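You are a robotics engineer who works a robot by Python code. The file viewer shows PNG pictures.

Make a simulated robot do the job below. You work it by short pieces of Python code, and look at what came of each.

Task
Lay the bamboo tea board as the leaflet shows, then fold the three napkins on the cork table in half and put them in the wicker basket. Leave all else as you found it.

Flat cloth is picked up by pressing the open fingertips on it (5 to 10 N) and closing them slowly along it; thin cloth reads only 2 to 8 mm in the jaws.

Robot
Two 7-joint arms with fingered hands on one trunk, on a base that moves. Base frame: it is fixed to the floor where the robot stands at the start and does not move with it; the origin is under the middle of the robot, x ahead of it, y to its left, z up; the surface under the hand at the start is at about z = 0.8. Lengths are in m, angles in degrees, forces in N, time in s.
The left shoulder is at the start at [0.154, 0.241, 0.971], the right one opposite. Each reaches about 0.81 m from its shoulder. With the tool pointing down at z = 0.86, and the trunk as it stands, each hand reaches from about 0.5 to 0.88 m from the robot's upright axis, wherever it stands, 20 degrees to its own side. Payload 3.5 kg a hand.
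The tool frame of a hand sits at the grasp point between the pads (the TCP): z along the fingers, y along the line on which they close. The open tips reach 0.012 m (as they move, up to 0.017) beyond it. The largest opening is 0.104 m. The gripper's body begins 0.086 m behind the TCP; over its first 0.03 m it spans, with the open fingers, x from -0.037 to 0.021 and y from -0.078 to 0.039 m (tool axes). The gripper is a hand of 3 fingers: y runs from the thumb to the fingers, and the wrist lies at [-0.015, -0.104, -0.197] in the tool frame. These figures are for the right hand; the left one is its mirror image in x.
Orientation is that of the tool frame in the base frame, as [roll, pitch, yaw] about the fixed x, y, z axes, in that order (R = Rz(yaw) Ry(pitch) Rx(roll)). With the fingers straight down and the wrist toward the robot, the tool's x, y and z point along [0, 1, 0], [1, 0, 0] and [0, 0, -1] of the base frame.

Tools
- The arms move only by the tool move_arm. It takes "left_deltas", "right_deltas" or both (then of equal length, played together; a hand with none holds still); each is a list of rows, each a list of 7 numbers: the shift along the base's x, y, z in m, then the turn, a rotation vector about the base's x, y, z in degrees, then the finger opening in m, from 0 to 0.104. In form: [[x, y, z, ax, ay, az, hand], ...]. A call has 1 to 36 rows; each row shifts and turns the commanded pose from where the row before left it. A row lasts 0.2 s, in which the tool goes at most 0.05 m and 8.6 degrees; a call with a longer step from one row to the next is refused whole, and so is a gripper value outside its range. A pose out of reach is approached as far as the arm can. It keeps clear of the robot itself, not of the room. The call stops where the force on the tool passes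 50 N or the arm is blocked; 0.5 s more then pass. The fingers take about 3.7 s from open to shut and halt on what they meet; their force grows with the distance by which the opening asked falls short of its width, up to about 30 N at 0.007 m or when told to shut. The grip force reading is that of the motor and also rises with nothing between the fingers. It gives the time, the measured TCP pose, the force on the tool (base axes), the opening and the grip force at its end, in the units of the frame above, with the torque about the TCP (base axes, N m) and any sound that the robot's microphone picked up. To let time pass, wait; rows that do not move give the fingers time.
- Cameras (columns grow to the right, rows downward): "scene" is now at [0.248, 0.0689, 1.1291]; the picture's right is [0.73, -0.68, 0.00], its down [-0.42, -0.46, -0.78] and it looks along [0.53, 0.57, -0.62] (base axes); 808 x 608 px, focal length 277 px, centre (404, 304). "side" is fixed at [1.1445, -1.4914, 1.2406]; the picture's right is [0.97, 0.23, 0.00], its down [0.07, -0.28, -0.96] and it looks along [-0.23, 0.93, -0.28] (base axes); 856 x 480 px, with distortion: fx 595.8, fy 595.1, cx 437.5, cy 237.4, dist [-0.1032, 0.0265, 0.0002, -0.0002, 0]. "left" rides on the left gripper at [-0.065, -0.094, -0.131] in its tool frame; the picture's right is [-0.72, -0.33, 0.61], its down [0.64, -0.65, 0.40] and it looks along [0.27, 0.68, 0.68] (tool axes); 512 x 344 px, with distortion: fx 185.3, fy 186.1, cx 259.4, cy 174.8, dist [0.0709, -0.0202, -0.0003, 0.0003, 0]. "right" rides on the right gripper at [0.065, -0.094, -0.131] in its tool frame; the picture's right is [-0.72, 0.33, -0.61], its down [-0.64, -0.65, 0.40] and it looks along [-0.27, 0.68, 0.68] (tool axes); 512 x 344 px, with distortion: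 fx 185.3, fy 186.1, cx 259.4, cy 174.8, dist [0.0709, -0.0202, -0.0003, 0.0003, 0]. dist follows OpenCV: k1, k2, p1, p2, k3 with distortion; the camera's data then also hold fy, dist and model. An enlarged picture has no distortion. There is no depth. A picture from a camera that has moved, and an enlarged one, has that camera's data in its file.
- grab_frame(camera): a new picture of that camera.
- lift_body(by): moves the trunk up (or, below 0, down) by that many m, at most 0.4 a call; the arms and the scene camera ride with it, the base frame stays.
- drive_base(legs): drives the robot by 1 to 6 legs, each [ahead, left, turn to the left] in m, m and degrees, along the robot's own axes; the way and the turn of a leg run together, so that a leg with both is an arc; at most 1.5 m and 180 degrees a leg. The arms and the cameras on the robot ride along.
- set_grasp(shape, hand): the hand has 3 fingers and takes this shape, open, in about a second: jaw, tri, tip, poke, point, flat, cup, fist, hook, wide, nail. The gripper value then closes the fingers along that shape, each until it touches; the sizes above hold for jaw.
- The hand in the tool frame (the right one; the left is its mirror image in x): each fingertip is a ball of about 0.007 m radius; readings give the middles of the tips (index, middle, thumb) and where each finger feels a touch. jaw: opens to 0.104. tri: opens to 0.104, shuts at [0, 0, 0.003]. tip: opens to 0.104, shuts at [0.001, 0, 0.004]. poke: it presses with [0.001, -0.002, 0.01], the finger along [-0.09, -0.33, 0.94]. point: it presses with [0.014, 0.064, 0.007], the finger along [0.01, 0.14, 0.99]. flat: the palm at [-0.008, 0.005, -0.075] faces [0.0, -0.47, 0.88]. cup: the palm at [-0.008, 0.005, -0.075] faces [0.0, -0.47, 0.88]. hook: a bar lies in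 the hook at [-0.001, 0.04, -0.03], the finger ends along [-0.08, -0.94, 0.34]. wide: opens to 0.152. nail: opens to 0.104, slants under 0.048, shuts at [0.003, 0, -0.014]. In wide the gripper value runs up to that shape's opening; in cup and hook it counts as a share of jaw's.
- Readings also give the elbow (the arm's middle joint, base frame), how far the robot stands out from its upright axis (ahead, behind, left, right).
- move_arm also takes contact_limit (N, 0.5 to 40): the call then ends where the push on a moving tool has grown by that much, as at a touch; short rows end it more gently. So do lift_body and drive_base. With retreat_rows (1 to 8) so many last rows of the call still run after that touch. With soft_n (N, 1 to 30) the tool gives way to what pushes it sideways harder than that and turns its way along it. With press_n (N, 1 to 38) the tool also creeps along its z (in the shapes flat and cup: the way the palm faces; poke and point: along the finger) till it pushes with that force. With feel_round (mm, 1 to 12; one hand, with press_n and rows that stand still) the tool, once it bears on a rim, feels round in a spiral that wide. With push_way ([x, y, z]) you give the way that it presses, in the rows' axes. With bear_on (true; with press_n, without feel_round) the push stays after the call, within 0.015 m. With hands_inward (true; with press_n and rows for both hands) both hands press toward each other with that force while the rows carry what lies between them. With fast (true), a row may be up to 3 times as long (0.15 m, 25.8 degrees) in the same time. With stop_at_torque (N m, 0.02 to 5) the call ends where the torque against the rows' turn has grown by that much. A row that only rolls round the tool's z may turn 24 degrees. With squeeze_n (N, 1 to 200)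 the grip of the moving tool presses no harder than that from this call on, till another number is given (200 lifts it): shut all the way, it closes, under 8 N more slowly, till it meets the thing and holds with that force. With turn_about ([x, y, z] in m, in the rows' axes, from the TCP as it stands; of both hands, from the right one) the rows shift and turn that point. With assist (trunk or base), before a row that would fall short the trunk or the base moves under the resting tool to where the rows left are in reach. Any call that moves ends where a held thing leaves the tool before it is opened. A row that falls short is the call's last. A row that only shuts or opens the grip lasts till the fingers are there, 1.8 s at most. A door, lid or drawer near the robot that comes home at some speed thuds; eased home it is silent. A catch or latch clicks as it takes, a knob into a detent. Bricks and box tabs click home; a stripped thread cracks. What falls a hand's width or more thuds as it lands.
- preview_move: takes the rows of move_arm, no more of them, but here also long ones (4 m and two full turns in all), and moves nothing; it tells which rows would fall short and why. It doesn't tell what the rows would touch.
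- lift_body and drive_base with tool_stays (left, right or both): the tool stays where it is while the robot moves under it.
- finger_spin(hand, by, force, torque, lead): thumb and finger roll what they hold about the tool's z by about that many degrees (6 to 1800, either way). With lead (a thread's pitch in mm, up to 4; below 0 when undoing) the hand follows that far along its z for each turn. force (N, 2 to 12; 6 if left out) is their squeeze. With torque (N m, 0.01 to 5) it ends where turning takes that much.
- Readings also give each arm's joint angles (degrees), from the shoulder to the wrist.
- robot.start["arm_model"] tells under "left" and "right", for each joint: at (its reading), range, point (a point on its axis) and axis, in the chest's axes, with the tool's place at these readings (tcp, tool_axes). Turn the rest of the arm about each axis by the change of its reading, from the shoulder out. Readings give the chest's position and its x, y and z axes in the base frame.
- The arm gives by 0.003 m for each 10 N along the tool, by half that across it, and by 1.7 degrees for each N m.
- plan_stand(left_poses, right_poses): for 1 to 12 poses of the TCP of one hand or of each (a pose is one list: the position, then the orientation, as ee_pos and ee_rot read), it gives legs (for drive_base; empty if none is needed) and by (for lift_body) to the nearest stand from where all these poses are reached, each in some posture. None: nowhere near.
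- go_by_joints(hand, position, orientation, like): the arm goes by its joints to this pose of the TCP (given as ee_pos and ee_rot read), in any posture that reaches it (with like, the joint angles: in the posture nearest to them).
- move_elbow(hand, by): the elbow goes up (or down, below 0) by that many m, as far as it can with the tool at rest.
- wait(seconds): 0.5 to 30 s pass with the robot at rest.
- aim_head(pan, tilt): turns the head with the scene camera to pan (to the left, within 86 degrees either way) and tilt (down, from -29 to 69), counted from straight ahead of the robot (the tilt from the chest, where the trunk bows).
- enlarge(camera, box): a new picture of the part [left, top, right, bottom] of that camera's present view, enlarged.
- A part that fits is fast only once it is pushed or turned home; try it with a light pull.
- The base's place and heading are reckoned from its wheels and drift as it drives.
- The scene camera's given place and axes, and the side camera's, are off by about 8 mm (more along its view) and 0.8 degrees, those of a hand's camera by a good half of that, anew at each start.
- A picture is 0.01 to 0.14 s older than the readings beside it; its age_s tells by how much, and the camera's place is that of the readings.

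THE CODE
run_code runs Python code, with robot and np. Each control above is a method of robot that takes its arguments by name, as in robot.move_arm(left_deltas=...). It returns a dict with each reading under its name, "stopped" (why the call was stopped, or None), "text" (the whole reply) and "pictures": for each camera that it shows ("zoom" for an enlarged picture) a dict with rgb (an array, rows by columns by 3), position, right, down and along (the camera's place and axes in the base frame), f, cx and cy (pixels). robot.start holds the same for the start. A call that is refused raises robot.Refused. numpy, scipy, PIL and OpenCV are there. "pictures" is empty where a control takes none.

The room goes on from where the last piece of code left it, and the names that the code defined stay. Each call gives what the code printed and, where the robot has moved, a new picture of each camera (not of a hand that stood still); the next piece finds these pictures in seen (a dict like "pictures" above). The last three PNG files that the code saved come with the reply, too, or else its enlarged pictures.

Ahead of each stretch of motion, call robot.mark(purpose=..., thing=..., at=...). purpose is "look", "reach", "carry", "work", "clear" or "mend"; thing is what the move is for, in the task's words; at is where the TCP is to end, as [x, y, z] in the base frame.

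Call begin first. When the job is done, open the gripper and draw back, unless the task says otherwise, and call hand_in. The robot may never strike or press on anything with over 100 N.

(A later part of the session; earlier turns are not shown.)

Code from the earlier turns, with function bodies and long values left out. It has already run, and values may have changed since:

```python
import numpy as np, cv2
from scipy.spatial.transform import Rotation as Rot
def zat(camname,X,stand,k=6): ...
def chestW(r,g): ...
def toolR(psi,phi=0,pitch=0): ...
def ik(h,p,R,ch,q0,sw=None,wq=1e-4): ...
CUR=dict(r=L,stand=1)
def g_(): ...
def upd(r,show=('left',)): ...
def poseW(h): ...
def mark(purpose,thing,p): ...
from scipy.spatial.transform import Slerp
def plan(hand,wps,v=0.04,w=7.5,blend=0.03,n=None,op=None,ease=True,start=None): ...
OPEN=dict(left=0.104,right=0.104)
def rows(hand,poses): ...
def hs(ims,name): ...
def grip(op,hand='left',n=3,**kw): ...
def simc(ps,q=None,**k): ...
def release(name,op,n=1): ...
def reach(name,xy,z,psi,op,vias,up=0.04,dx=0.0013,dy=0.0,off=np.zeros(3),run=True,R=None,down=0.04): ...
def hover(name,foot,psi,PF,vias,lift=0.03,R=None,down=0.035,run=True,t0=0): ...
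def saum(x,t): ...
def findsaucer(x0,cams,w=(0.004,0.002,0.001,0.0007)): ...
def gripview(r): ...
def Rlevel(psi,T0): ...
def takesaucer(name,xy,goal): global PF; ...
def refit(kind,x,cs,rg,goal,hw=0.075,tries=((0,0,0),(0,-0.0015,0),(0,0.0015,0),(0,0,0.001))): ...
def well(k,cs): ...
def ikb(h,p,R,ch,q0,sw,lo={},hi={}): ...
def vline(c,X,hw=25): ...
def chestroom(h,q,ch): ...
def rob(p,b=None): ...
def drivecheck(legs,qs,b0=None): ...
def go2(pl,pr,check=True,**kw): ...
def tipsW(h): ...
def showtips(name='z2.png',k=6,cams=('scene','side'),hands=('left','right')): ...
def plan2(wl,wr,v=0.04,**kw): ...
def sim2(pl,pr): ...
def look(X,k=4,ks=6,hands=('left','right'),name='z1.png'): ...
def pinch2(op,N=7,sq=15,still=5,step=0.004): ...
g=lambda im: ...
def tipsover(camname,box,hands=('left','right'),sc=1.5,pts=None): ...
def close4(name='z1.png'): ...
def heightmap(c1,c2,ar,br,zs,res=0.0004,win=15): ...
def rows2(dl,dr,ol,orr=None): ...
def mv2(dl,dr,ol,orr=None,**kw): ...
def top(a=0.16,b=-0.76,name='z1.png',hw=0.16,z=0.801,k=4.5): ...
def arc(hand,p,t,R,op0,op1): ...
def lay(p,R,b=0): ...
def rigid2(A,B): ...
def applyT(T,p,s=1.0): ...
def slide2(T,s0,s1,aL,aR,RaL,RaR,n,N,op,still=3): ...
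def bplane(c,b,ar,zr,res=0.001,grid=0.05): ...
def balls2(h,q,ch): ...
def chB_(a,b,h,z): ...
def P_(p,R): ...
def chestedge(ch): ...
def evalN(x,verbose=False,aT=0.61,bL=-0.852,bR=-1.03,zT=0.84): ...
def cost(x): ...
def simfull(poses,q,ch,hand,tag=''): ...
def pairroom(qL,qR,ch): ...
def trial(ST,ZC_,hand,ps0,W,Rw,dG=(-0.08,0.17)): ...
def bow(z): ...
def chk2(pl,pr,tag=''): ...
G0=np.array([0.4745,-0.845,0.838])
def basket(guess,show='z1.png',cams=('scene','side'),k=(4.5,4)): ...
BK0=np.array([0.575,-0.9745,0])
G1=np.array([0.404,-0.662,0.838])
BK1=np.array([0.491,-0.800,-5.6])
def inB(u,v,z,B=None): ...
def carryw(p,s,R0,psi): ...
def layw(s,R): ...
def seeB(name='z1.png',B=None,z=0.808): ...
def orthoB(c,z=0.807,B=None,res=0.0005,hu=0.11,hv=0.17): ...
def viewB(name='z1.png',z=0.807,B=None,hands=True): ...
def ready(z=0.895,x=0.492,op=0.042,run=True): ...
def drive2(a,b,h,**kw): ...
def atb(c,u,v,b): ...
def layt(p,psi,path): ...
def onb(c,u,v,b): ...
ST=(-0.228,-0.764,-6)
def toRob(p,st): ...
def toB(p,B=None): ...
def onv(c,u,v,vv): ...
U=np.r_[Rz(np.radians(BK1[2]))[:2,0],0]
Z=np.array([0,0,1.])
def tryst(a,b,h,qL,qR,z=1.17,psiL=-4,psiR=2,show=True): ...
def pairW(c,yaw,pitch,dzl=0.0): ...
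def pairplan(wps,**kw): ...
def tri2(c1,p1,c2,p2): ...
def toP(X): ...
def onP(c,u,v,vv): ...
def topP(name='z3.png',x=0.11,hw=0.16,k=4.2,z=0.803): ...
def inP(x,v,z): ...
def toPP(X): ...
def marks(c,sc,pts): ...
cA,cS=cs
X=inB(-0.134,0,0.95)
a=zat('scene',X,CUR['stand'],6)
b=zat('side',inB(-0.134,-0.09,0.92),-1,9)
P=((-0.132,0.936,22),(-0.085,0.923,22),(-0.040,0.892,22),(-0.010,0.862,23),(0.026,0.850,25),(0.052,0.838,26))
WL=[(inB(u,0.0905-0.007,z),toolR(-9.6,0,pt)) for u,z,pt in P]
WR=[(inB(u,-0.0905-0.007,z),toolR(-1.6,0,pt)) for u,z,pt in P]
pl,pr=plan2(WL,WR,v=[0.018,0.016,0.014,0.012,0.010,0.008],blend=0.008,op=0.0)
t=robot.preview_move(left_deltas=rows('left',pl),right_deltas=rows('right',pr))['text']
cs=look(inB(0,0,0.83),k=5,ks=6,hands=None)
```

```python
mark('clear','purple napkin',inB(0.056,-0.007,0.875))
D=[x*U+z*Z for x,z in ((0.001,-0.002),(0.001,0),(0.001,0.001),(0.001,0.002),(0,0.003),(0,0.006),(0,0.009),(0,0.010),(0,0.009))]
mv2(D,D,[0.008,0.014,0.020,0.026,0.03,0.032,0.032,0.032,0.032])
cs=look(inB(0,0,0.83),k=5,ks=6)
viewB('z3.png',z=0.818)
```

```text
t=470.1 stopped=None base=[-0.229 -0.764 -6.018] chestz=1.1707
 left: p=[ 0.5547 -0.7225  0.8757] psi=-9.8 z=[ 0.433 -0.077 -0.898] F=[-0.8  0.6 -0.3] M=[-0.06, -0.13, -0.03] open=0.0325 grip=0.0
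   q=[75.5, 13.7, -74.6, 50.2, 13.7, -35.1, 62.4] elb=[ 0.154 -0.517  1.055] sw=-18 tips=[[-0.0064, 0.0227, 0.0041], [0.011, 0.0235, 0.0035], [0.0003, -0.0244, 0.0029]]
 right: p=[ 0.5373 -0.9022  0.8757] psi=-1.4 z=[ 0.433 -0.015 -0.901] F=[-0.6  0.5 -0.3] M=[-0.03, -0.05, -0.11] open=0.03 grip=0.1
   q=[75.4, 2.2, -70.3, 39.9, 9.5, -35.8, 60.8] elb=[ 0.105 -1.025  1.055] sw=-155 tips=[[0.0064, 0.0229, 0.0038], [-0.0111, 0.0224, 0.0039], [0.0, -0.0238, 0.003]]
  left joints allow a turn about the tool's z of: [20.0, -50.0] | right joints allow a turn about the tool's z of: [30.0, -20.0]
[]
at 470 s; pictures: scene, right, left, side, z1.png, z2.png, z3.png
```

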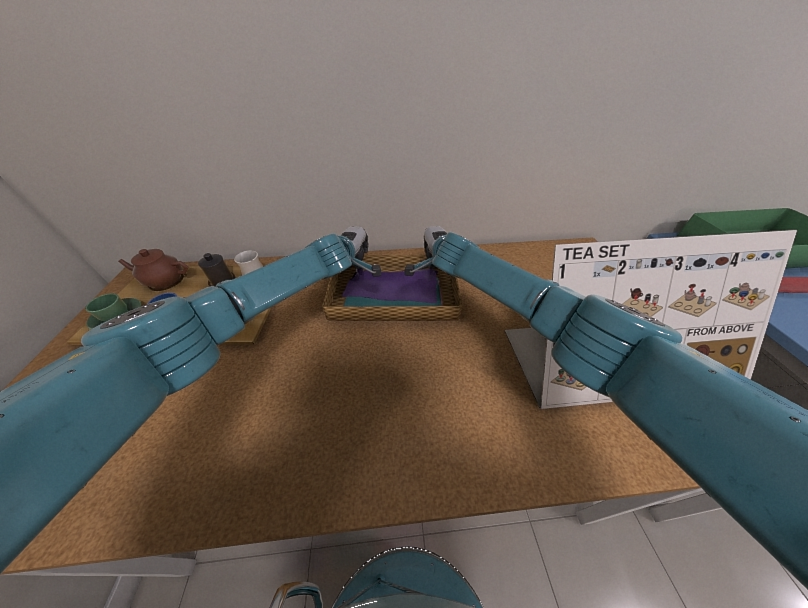

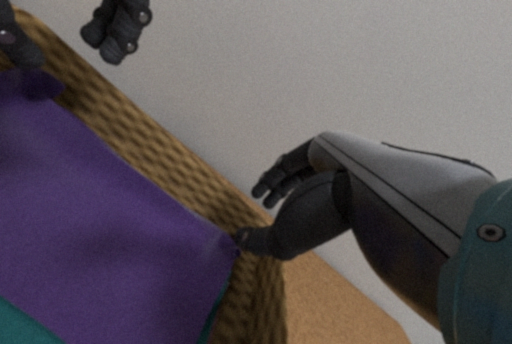

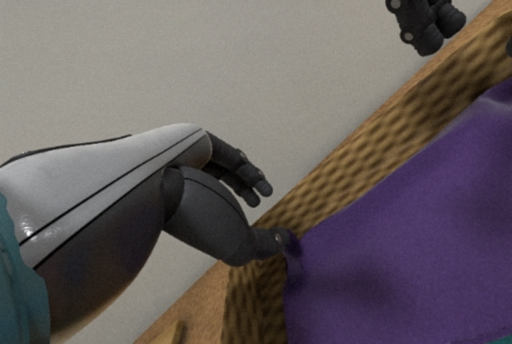

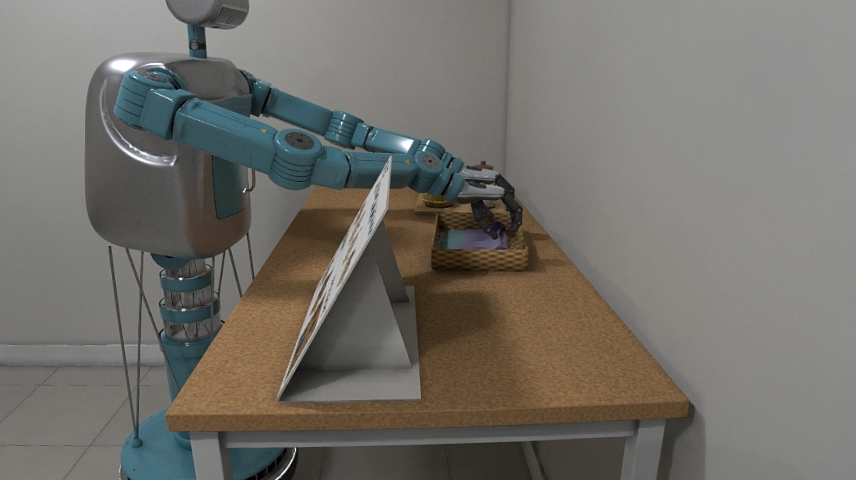

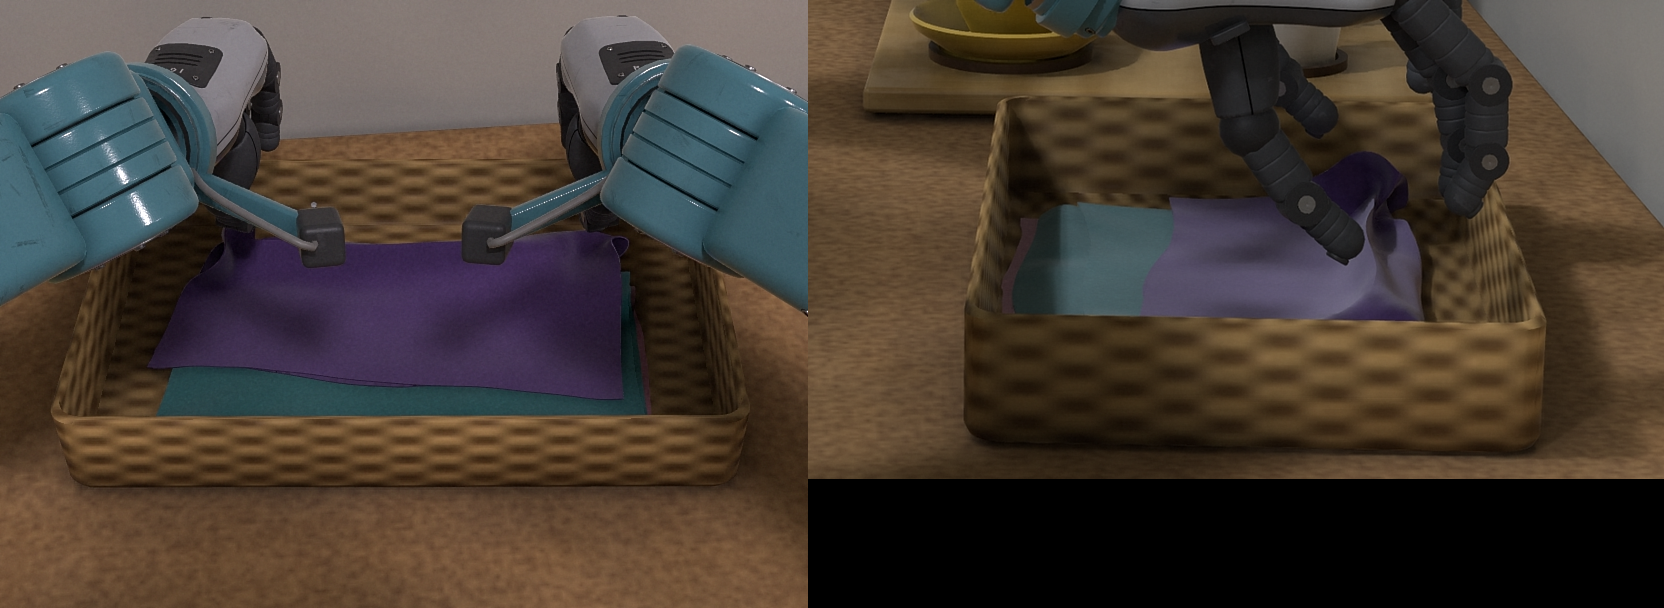

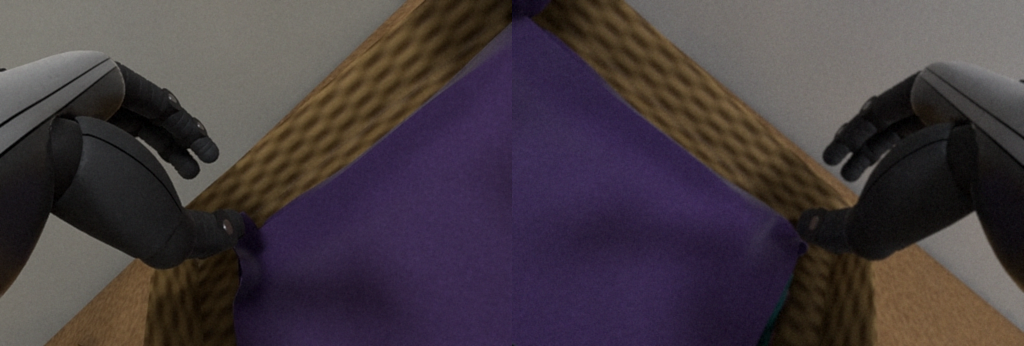

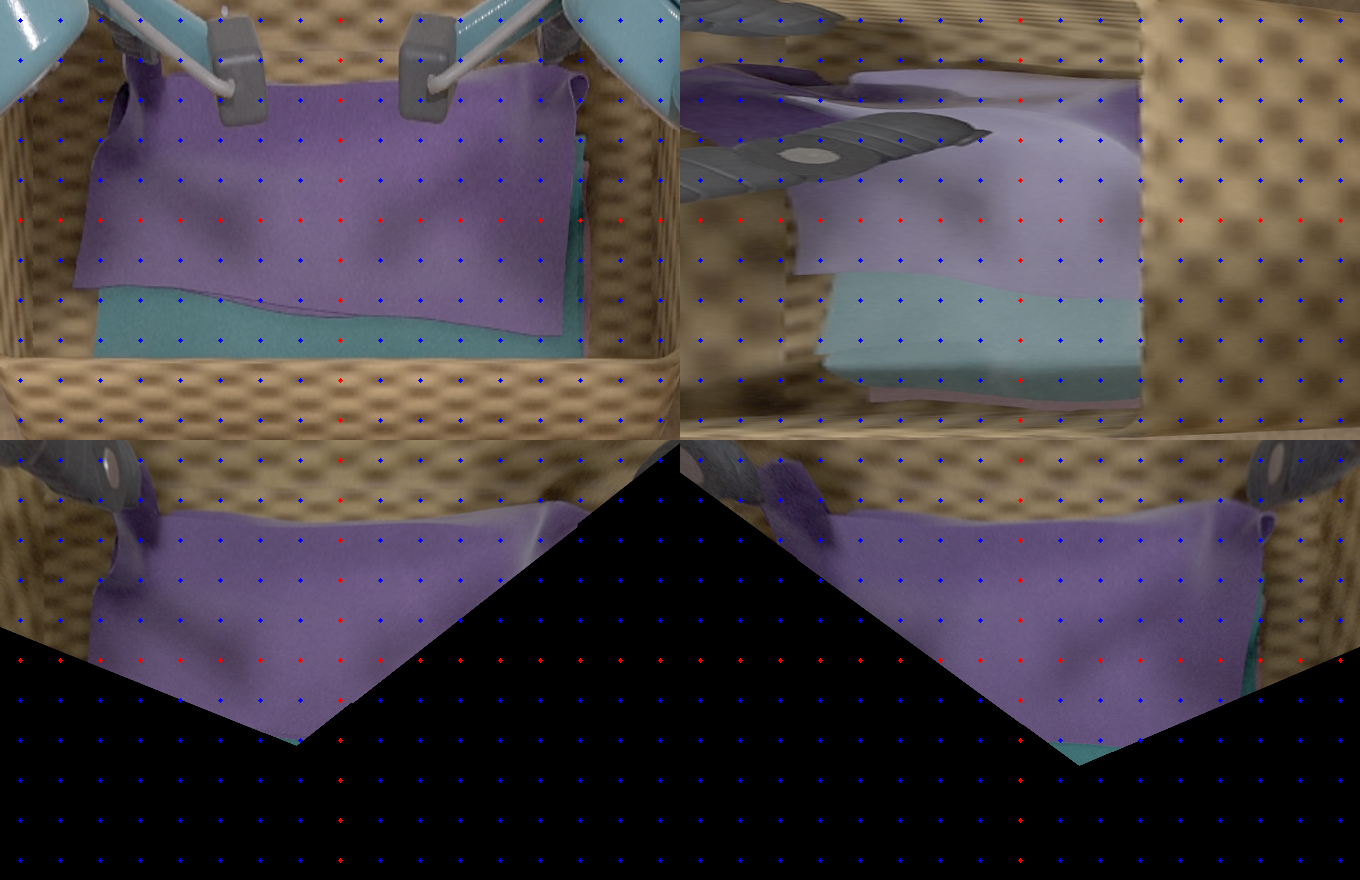

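```python
cA,cS=cs
print('ear top',[np.round(onv(cS,557,152,v),4) for v in (0.095,0.105,0.115)],'ear back',np.round(onv(cS,600,190,0.10),4))
print('ridge mid',np.round(onv(cS,568,268,0.0),4),'nose mid',np.round(onv(cS,612,262,0.02),4))
X=inB(0.055,0.095,0.83)
a=zat('scene',X,CUR['stand'],14); b=zat('side',X,-1,14); hs([g(a['rgb']),g(b['rgb'])],'z1.png')
b=zat('right',X,CUR['stand'],3.5); l=zat('left',X,CUR['stand'],3.5); hs([g(cv2.resize(q['rgb'],None,fx=1.6,fy=1.6,interpolation=cv2.INTER_CUBIC)) for q in (l,b)],'z2.png')
print(np.round([toB(t) for t in tipsW('left')],4))
```

```text
ear top [array([0.0559, 0.095 , 0.8447]), array([0.0566, 0.105 , 0.842 ]), array([0.0573, 0.115 , 0.8394])] ear back [0.0753 0.1    0.8268]
ridge mid [0.0553 0.     0.8213] nose mid [0.0747 0.02   0.8183]
[[0.0775 0.0753 0.882 ]
 [0.0792 0.0926 0.8829]
 [0.0353 0.0851 0.8624]]
at 470 s; pictures: z1.png, z2.png
```

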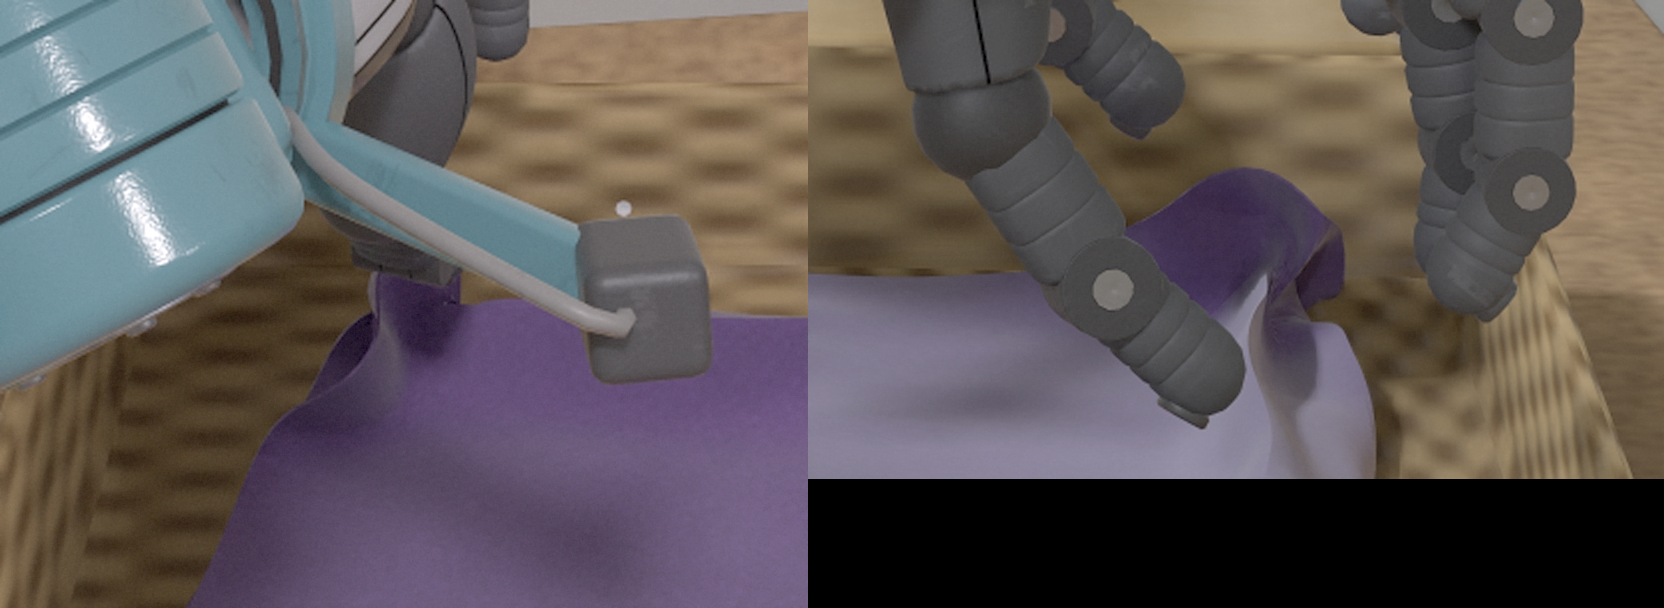

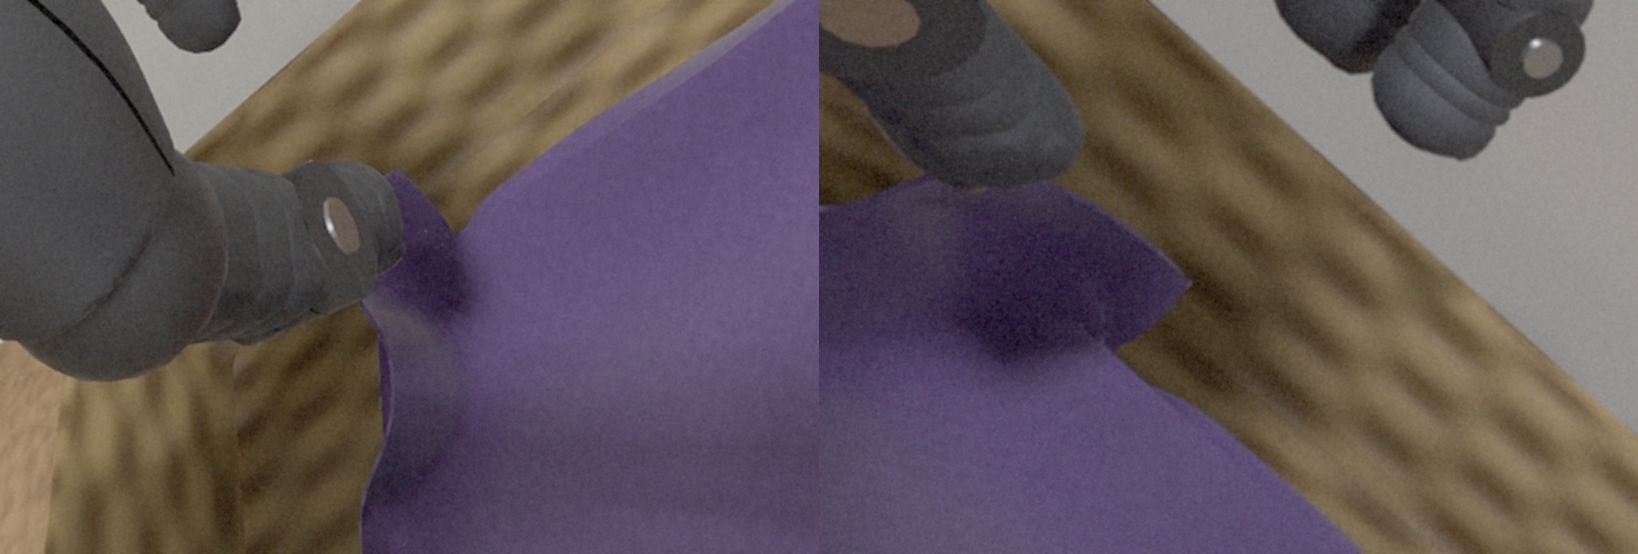

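```python
pL,RL=poseW('left'); pR,RR_=poseW('right')
WL=[(inB(0.055,0.070,0.868),RL,0.0),(inB(0.055,0.076,0.840),RL,0.0),(inB(0.057,0.093,0.832),RL,0.0),(inB(0.058,0.109,0.826),RL,0.0),(inB(0.058,0.111,0.850),RL,0.0),(inB(0.045,0.112,0.885),RL,0.0)]
pl=plan('left',WL,v=[0.003,0.010,0.007,0.006,0.010,0.016],blend=0.004,op=0.0)
RW=np.array([0.215,-0.925,0.87]); RWr=toolR(-5,0,5)
Rh=Slerp([0,1],Rot.from_matrix([RR_,RWr]))(0.3).as_matrix()
pr=plan('right',[(inB(-0.02,-0.095,0.905),Rh),(np.array([0.30,-0.905,0.90]),Slerp([0,1],Rot.from_matrix([RR_,RWr]))(0.75).as_matrix()),(RW,RWr)],v=0.03,blend=0.02,op=0.03)
print(len(pl),len(pr)); pr=pr+[pr[-1]]*(len(pl)-len(pr))
chk2(pl,pr)
print(np.round([toB(p[0]) for p in pl],3).tolist())
print(robot.preview_move(left_deltas=rows('left',pl),right_deltas=rows('right',pr))['text'][:120])
```

```text
19 13
 left q [ 75.  21. -75.  59.  15. -37.  62.] sw -16 err 0.0 leaf 0.297 chest 0.033 max b -0.418 elb z 1.038 q4 [41. 59.] q6 37
 right q [ 58.  37. -71. 129.  19. -95.  75.] sw -155 err 0.0 leaf 0.043 chest 0.023 max b -0.801 elb z 1.007 q4 [ 44. 129.] q6 95
  rows 19 between the arms 0.025
[[0.056, 0.082, 0.875], [0.056, 0.079, 0.873], [0.055, 0.076, 0.872], [0.055, 0.074, 0.87], [0.055, 0.071, 0.869], [0.055, 0.071, 0.863], [0.055, 0.073, 0.853], [0.055, 0.075, 0.843], [0.055, 0.08, 0.838], [0.056, 0.086, 0.835], [0.057, 0.093, 0.832], [0.057, 0.098, 0.83], [0.058, 0.104, 0.828], [0.058, 0.109, 0.827], [0.058, 0.11, 0.837], [0.058, 0.111, 0.847], [0.054, 0.111, 0.86], [0.049, 0.112, 0.875], [0.045, 0.112, 0.885]]
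every row is in reach
left fingertips at the last pose, as now bent (base frame): [[0.966, -0.073, 0.892], [0.965, -0.05
at 470 s; pictures: scene, side
```

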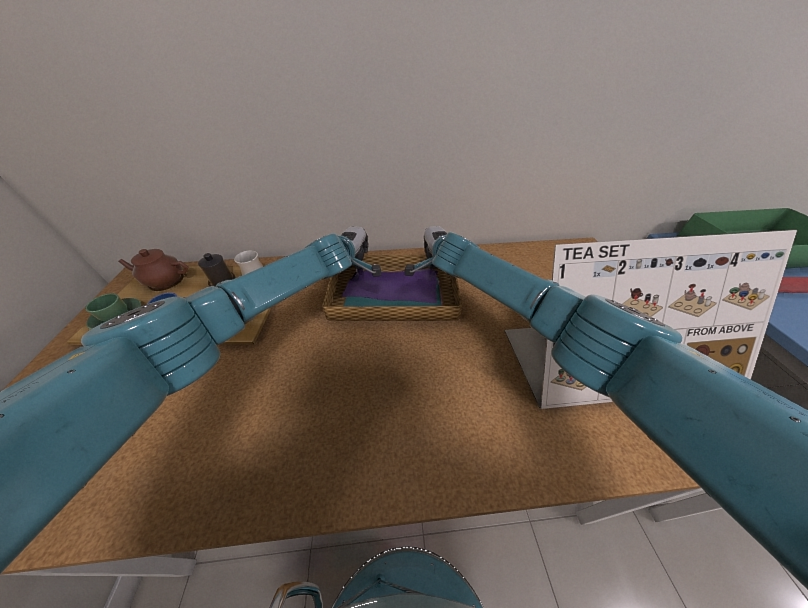

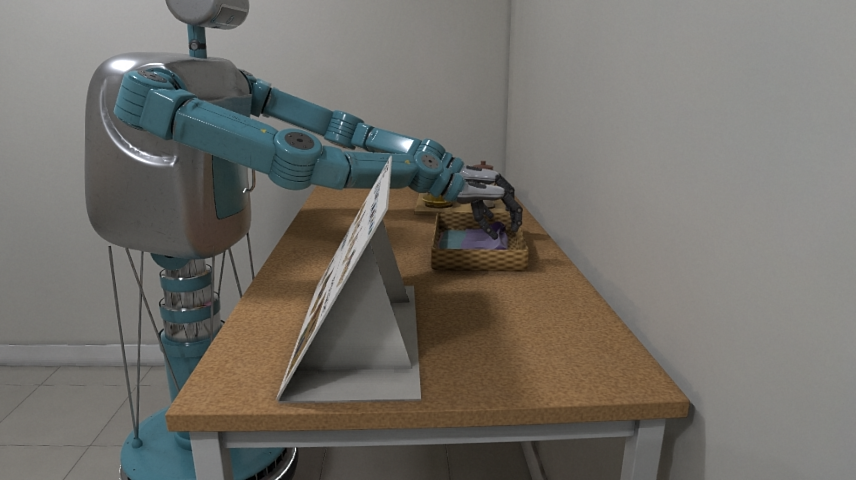

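```python
WL=[(inB(0.055,0.072,0.866),RL),(inB(0.055,0.076,0.841),RL),(inB(0.057,0.093,0.833),RL),(inB(0.058,0.110,0.8265),RL),(inB(0.058,0.112,0.850),RL),(inB(0.045,0.113,0.885),RL)]
pl=plan('left',WL,v=[0.005,0.010,0.007,0.006,0.010,0.016],blend=0.004,op=0.013)
pr=pr[:13]; pr=pr+[pr[-1]]*(len(pl)-len(pr))
mark('work','purple napkin',inB(0.058,0.110,0.8265))
go2(pl,pr)
cs=look(inB(0,0,0.83),k=5,ks=6,hands=None)
viewB('z3.png',z=0.818,hands=False)
```

```text
t=473.9 stopped=None base=[-0.229 -0.764 -6.018] chestz=1.1705
 left: p=[ 0.5467 -0.6922  0.8854] psi=-9.8 z=[ 0.433 -0.077 -0.898] F=[-0.5 -0.2 -0.6] M=[-0.02, -0.09, 0.04] open=0.0118 grip=0.0
   q=[75.3, 21.0, -74.9, 59.5, 15.5, -37.5, 62.2] elb=[ 0.151 -0.48   1.057] sw=-16 tips=[[-0.006, 0.0131, 0.0043], [0.0116, 0.0136, 0.0038], [0.0003, -0.0151, 0.0033]]
 right: p=[ 0.2153 -0.9248  0.8708] psi=-5.4 z=[ 0.092 -0.009 -0.996] F=[-0.3  0.5  0. ] M=[-0.04, -0.03, -0.03] open=0.0286 grip=0.1
   q=[59.5, 37.1, -72.4, 129.3, 18.5, -95.0, 76.8] elb=[ 0.011 -1.192  1.01 ] sw=-156 tips=[[0.0059, 0.0214, 0.0043], [-0.0112, 0.0218, 0.0039], [-0.0002, -0.0227, 0.0027]]
  left joints allow a turn about the tool's z of: [20.0, -60.0] | right joints allow a turn about the tool's z of: [80.0, -250.0]
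at 474 s; pictures: scene, right, left, side, z1.png, z3.png
```

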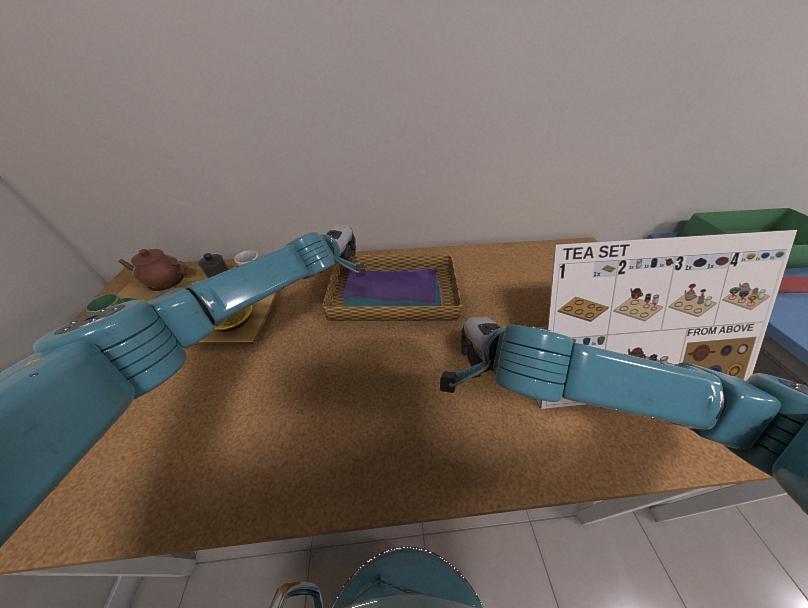

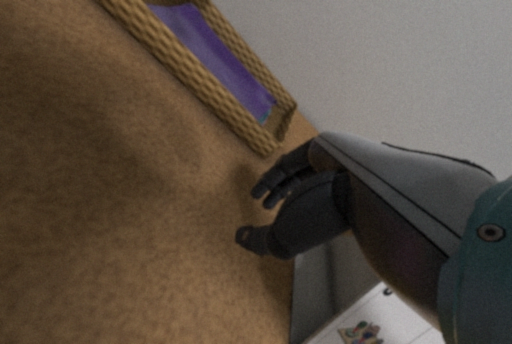

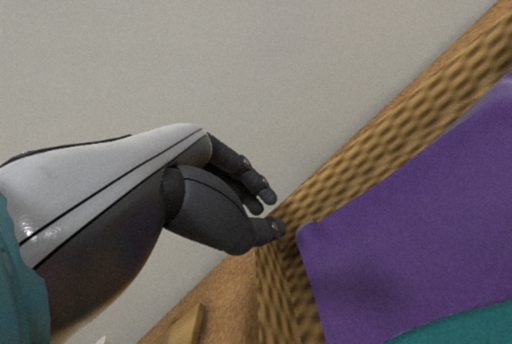

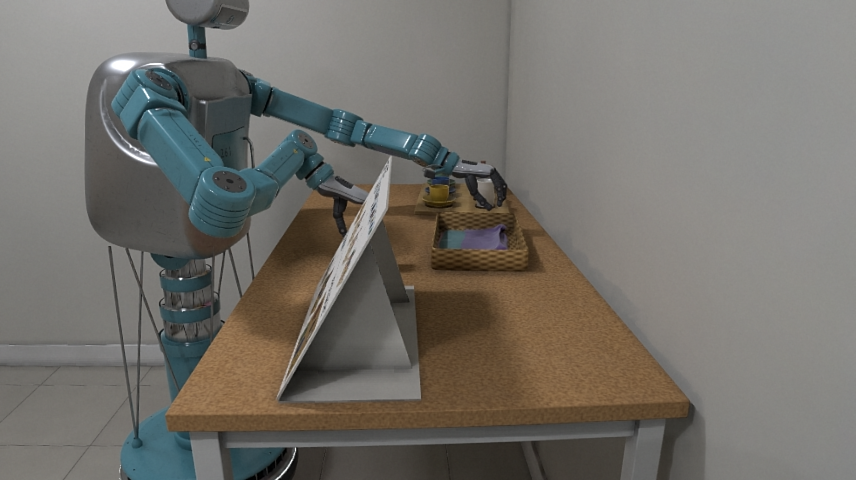

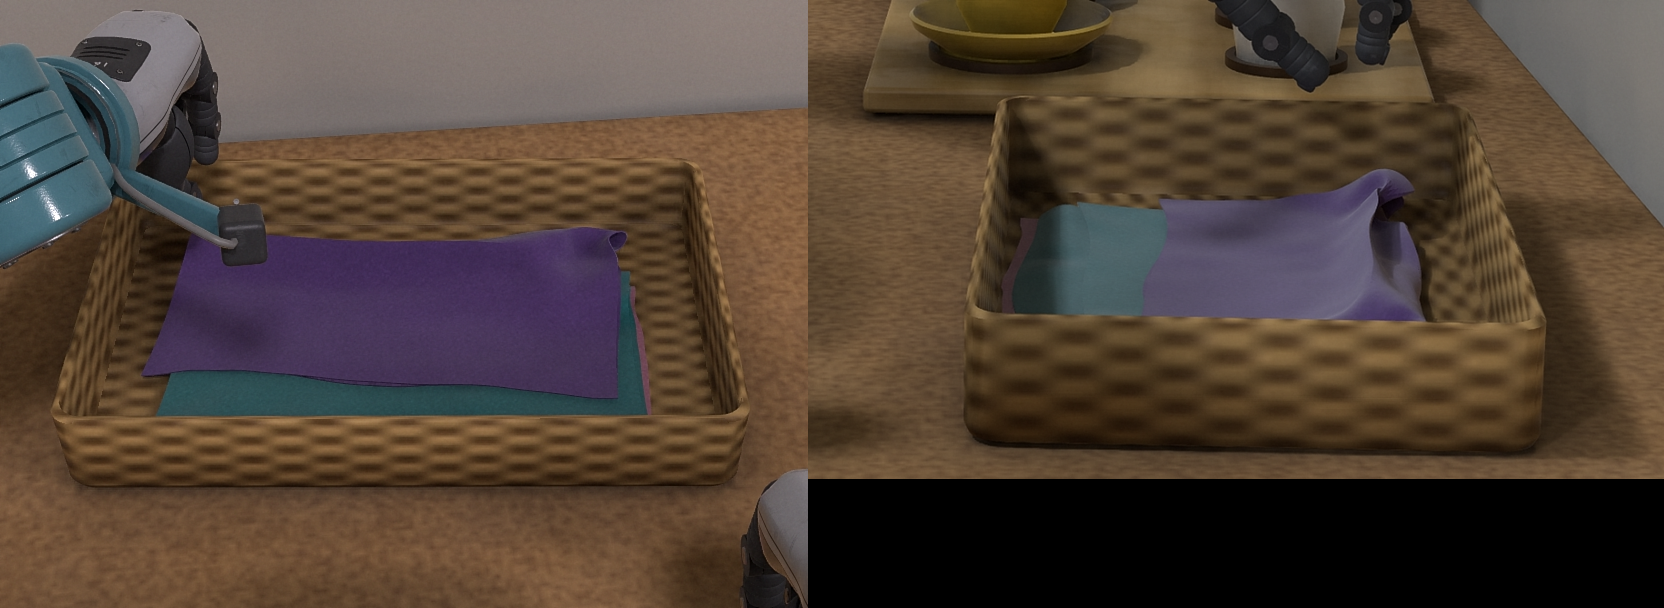

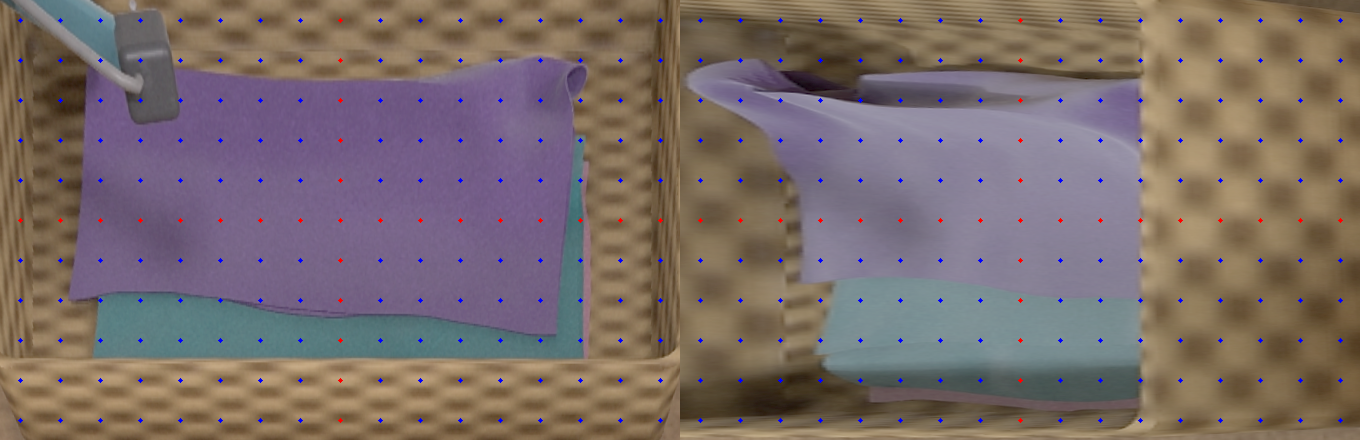

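```python
basket(BK1,'z1.png')
print(BK0,BK1,G0,G1,np.round(toB(G1),4),np.round(toB(G0,BK0),4))
pL,RL=poseW('left')
RG1=toolR(-12,0,12); Gg=np.array([G1[0],G1[1],0.839])
pl=plan('left',[(inB(-0.06,0.126,0.893),Slerp([0,1],Rot.from_matrix([RL,RG1]))(0.8).as_matrix()),(Gg+[0,0,0.036],RG1),(Gg,RG1)],v=[0.025,0.018,0.011],blend=0.01,op=0.036)
r=CUR['r']; ch=chestW(r,g_()); qL=simfull(pl,r['left_joint angles'],ch,'left')
print(np.round([toB(p[0]) for p in pl],3).tolist())
G0n=inB(*toB(Gg)[:2],0.839,BK0); RG0=toolR(-5.6,0,12)
pl2=plan('left',[(G0n,RG0)],v=0.014,blend=0.012,op=0.0,start=(Gg,RG1,0.0)); q2=simfull(pl2,qL,ch,'left'); 
qR=np.array(r['right_joint angles']); q=qL; m=9
for p,R,o in pl2: q=ik('left',p,R,ch,q)[0]; m=min(m,pairroom(q,qR,ch))
print('between',m,np.round(G0n,4),len(pl2))
print(robot.preview_move(left_deltas=rows('left',pl+pl2))['text'][:300])
```

```text
[ 0.575  -0.9745  0.    ] [ 0.491 -0.8   -5.6  ] [ 0.4745 -0.845   0.838 ] [ 0.404 -0.662  0.838] [-0.1001  0.1289  0.838 ] [-0.1005  0.1295  0.838 ]
 left q [ 69.  39. -78.  96.  23. -57.  65.] sw -11 err 0.0 leaf 0.324 chest 0.061 max b -0.322 elb z 1.047 q4 [63. 99.] q6 60
[[0.035, 0.114, 0.886], [0.013, 0.117, 0.888], [-0.01, 0.12, 0.889], [-0.033, 0.123, 0.891], [-0.055, 0.125, 0.892], [-0.072, 0.127, 0.888], [-0.087, 0.128, 0.881], [-0.099, 0.129, 0.873], [-0.1, 0.129, 0.863], [-0.1, 0.129, 0.853], [-0.1, 0.129, 0.843], [-0.1, 0.129, 0.839]]
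 left q [ 77.  -5. -78.  42.  22. -53.  64.] sw -21 err 0.0 leaf 0.167 chest 0.005 max b -0.328 elb z 1.04 q4 [42. 95.] q6 60
between 0.0730350680352911 [ 0.4749 -0.8456  0.839 ] 17
every row is in reach
left fingertips at the last pose, as now bent (base frame): [[0.921, -0.237, 0.838], [0.92, -0.22, 0.838], [0.893, -0.235, 0.833]]
at 474 s; pictures: scene, side, z1.png
```

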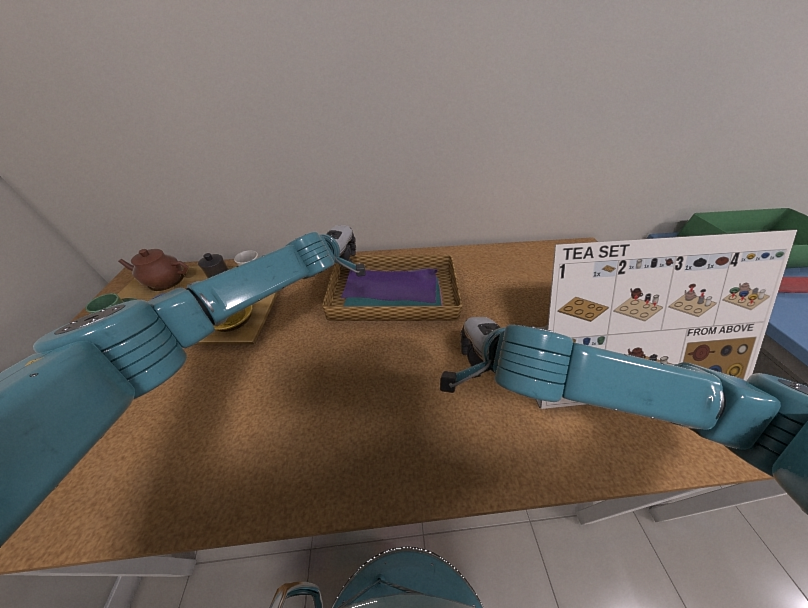

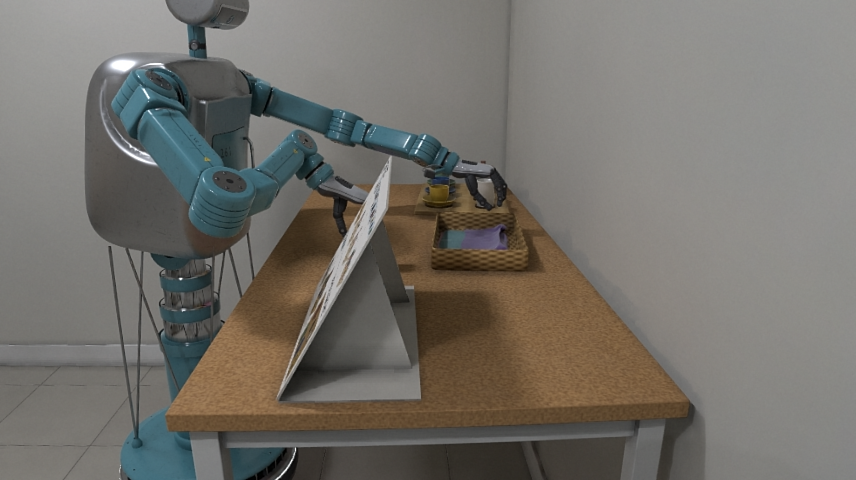

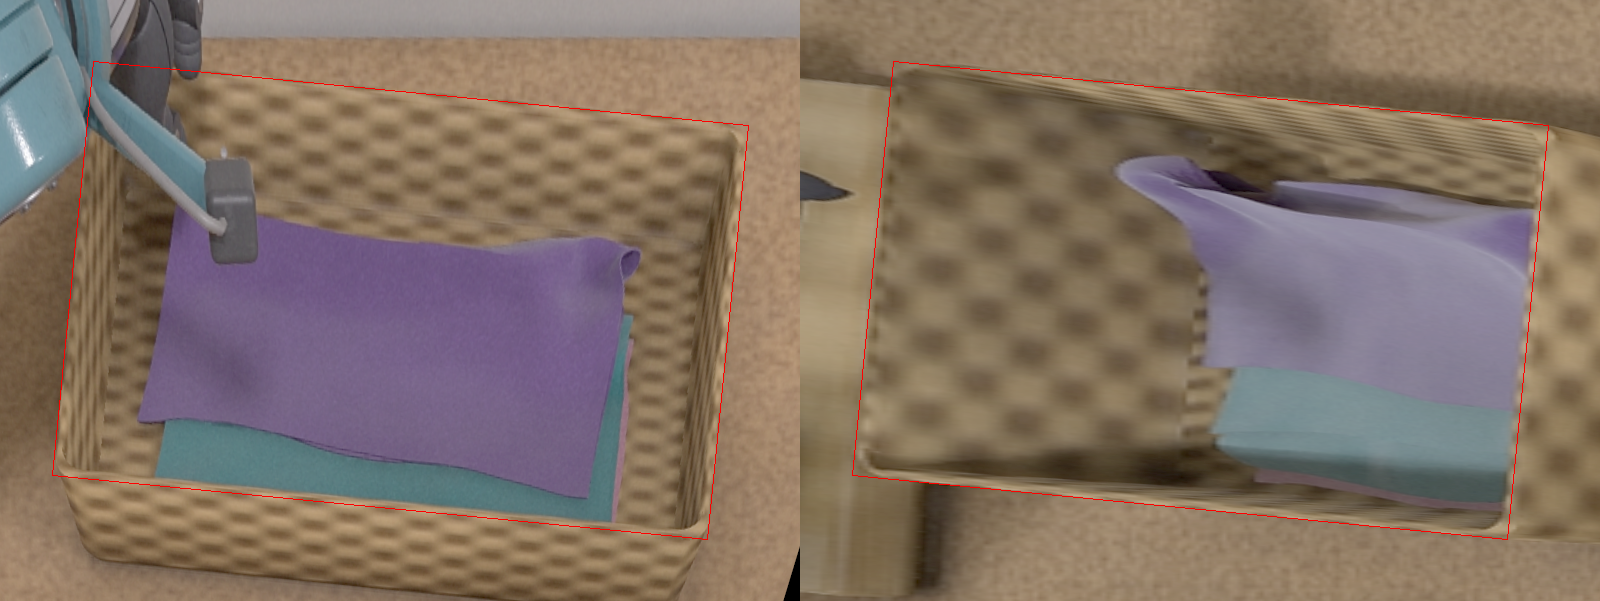

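```python
mark('reach','wicker basket',Gg)
upd(robot.move_arm(left_deltas=rows('left',pl)),('left',)); OPEN['left']=0.036
grip(0.0,'left',n=2,squeeze_n=14)
a=zat('scene',Gg,CUR['stand'],7); b=zat('side',Gg,-1,8); hs([g(a['rgb']),g(b['rgb'])],'z1.png')
```

```text
t=477.0 stopped=None base=[-0.229 -0.764 -6.018] chestz=1.1705
 left: p=[ 0.404  -0.6618  0.8391] psi=-11.9 z=[ 0.204 -0.041 -0.978] F=[-0.7 -0.  -0.1] M=[-0.01, -0.08, 0.04] open=0.0342 grip=0.1
   q=[69.1, 39.1, -78.1, 95.8, 23.1, -56.8, 64.6] elb=[ 0.111 -0.389  1.047] sw=-12 tips=[[-0.006, 0.0254, 0.004], [0.0112, 0.0246, 0.004], [-0.0004, -0.0267, 0.0039]]
  left joints allow a turn about the tool's z of: [40.0, -130.0]
t=479.0 stopped=None base=[-0.229 -0.764 -6.018] chestz=1.1705
 left: p=[ 0.4042 -0.6615  0.8388] psi=-11.8 z=[ 0.204 -0.041 -0.978] F=[-0.3 -0.2  0.3] M=[-0.02, -0.01, 0.04] open=0.0 grip=13.8
   q=[69.1, 39.1, -78.1, 95.8, 23.1, -56.8, 64.6] elb=[ 0.111 -0.389  1.047] sw=-12 tips=[[-0.0044, 0.006, 0.0052], [0.0111, 0.0063, 0.0031], [-0.0004, -0.0081, 0.0033]]
  left_touch: [[-0.0067, 0.0017, 0.0037], [0.0112, 0.0005, 0.0025], [0.0011, -0.0042, 0.0044]] | left joints allow a turn about the tool's z of: [40.0, -130.0]
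at 479 s; pictures: scene, left, side, z1.png
```

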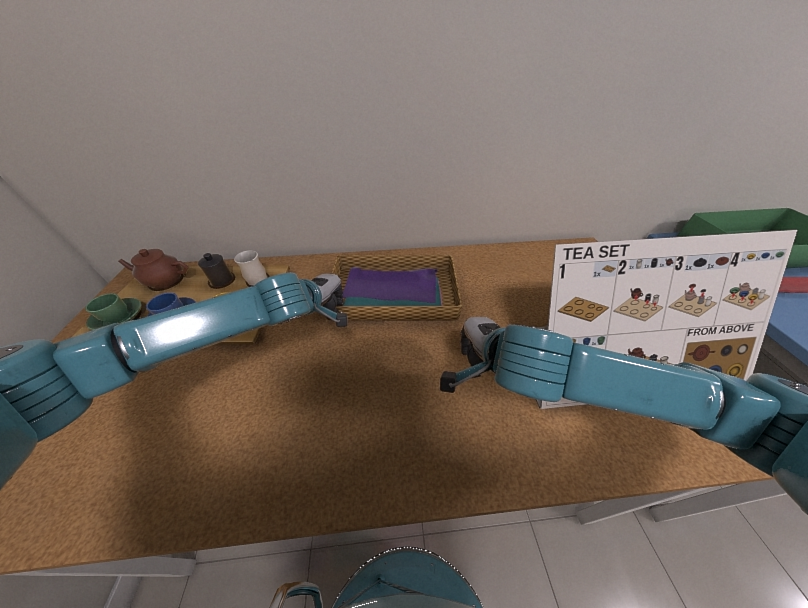

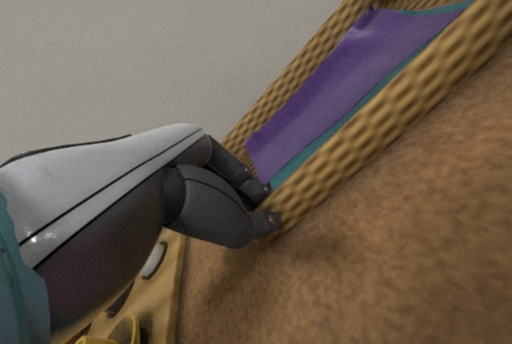

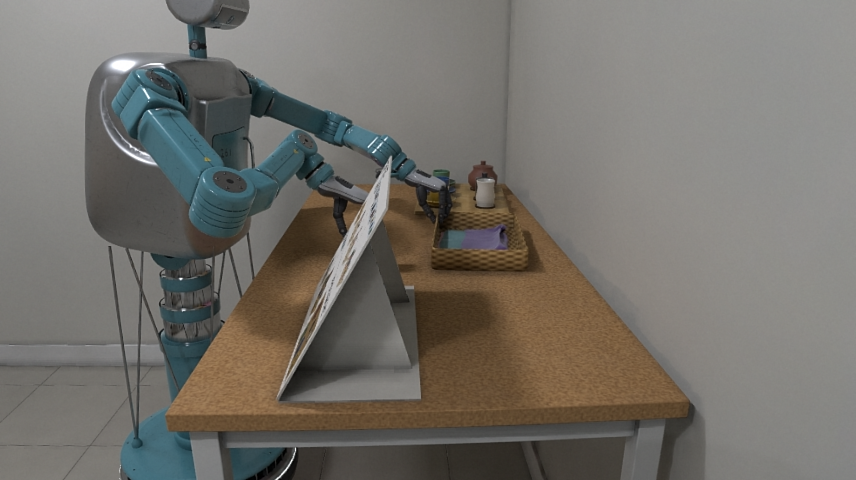

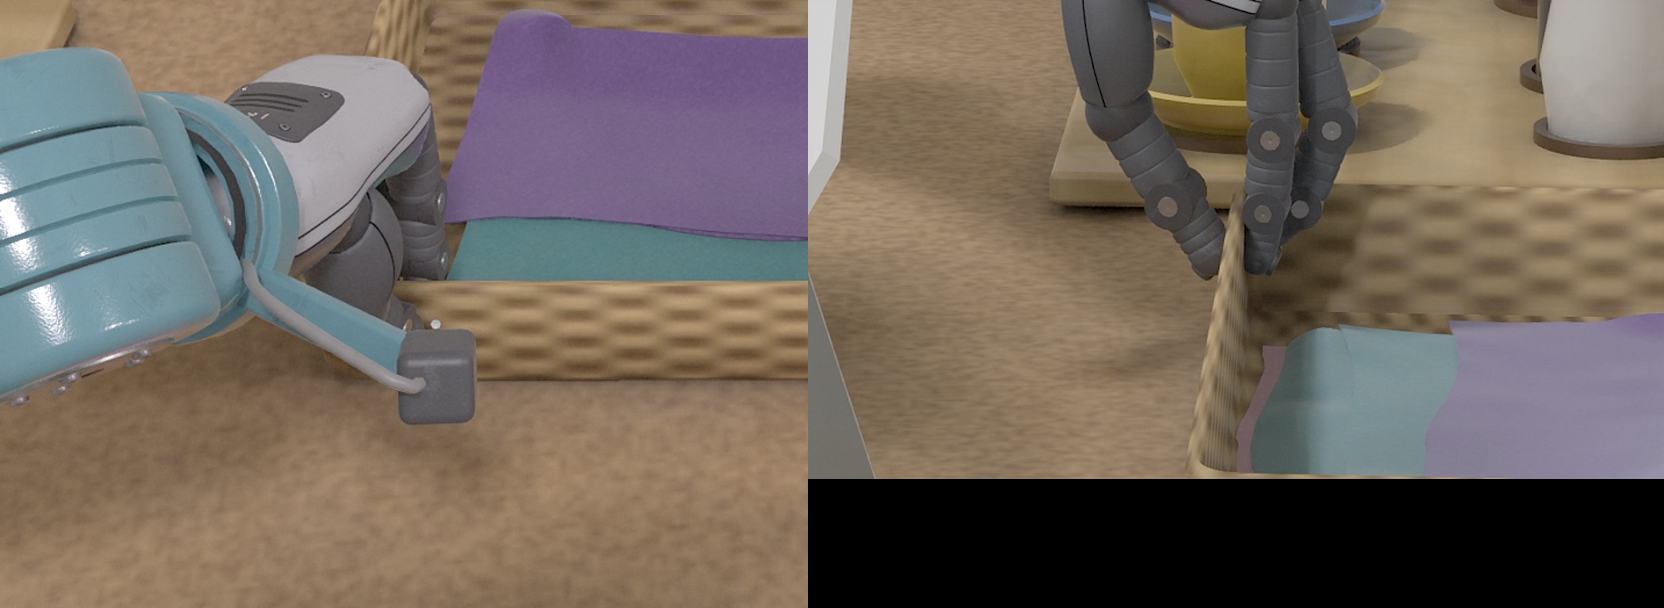

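```python
RG0=toolR(-6.0,0,12)
pl2=plan('left',[(G0n,RG0)],v=0.014,blend=0.012,op=0.0)
mark('carry','wicker basket',G0n)
upd(robot.move_arm(left_deltas=rows('left',pl2)),('left','right'))
basket(BK0,'z1.png')
```

```text
t=482.8 stopped=None base=[-0.229 -0.764 -6.018] chestz=1.1707
 left: p=[ 0.4746 -0.8447  0.8391] psi=-6.1 z=[ 0.2   -0.023 -0.98 ] F=[-1.1  0.9  0. ] M=[-0.06, -0.04, 0.01] open=0.0 grip=13.5
   q=[78.4, -4.6, -82.3, 41.8, 25.6, -51.8, 65.2] elb=[ 0.147 -0.614  1.066] sw=-16 tips=[[-0.0038, 0.0053, 0.0049], [0.0111, 0.0063, 0.0031], [0.0014, -0.0086, 0.0031]]
 right: p=[ 0.2154 -0.9245  0.8712] psi=-5.4 z=[ 0.092 -0.009 -0.996] F=[ 0.2  0.6 -0.3] M=[-0.06, 0.0, -0.03] open=0.0286 grip=0.0
   q=[59.5, 37.1, -72.4, 129.3, 18.5, -95.1, 76.8] elb=[ 0.011 -1.192  1.011] sw=-156 tips=[[0.0059, 0.0214, 0.0043], [-0.0112, 0.0218, 0.0039], [-0.0002, -0.0227, 0.0027]]
  left_touch: [[-0.0047, 0.0007, 0.0039], [0.0094, 0.0012, 0.0018], [0.0015, -0.0044, 0.0037]] | left joints allow a turn about the tool's z of: [30.0, -20.0]
at 483 s; pictures: scene, left, side, z1.png
```

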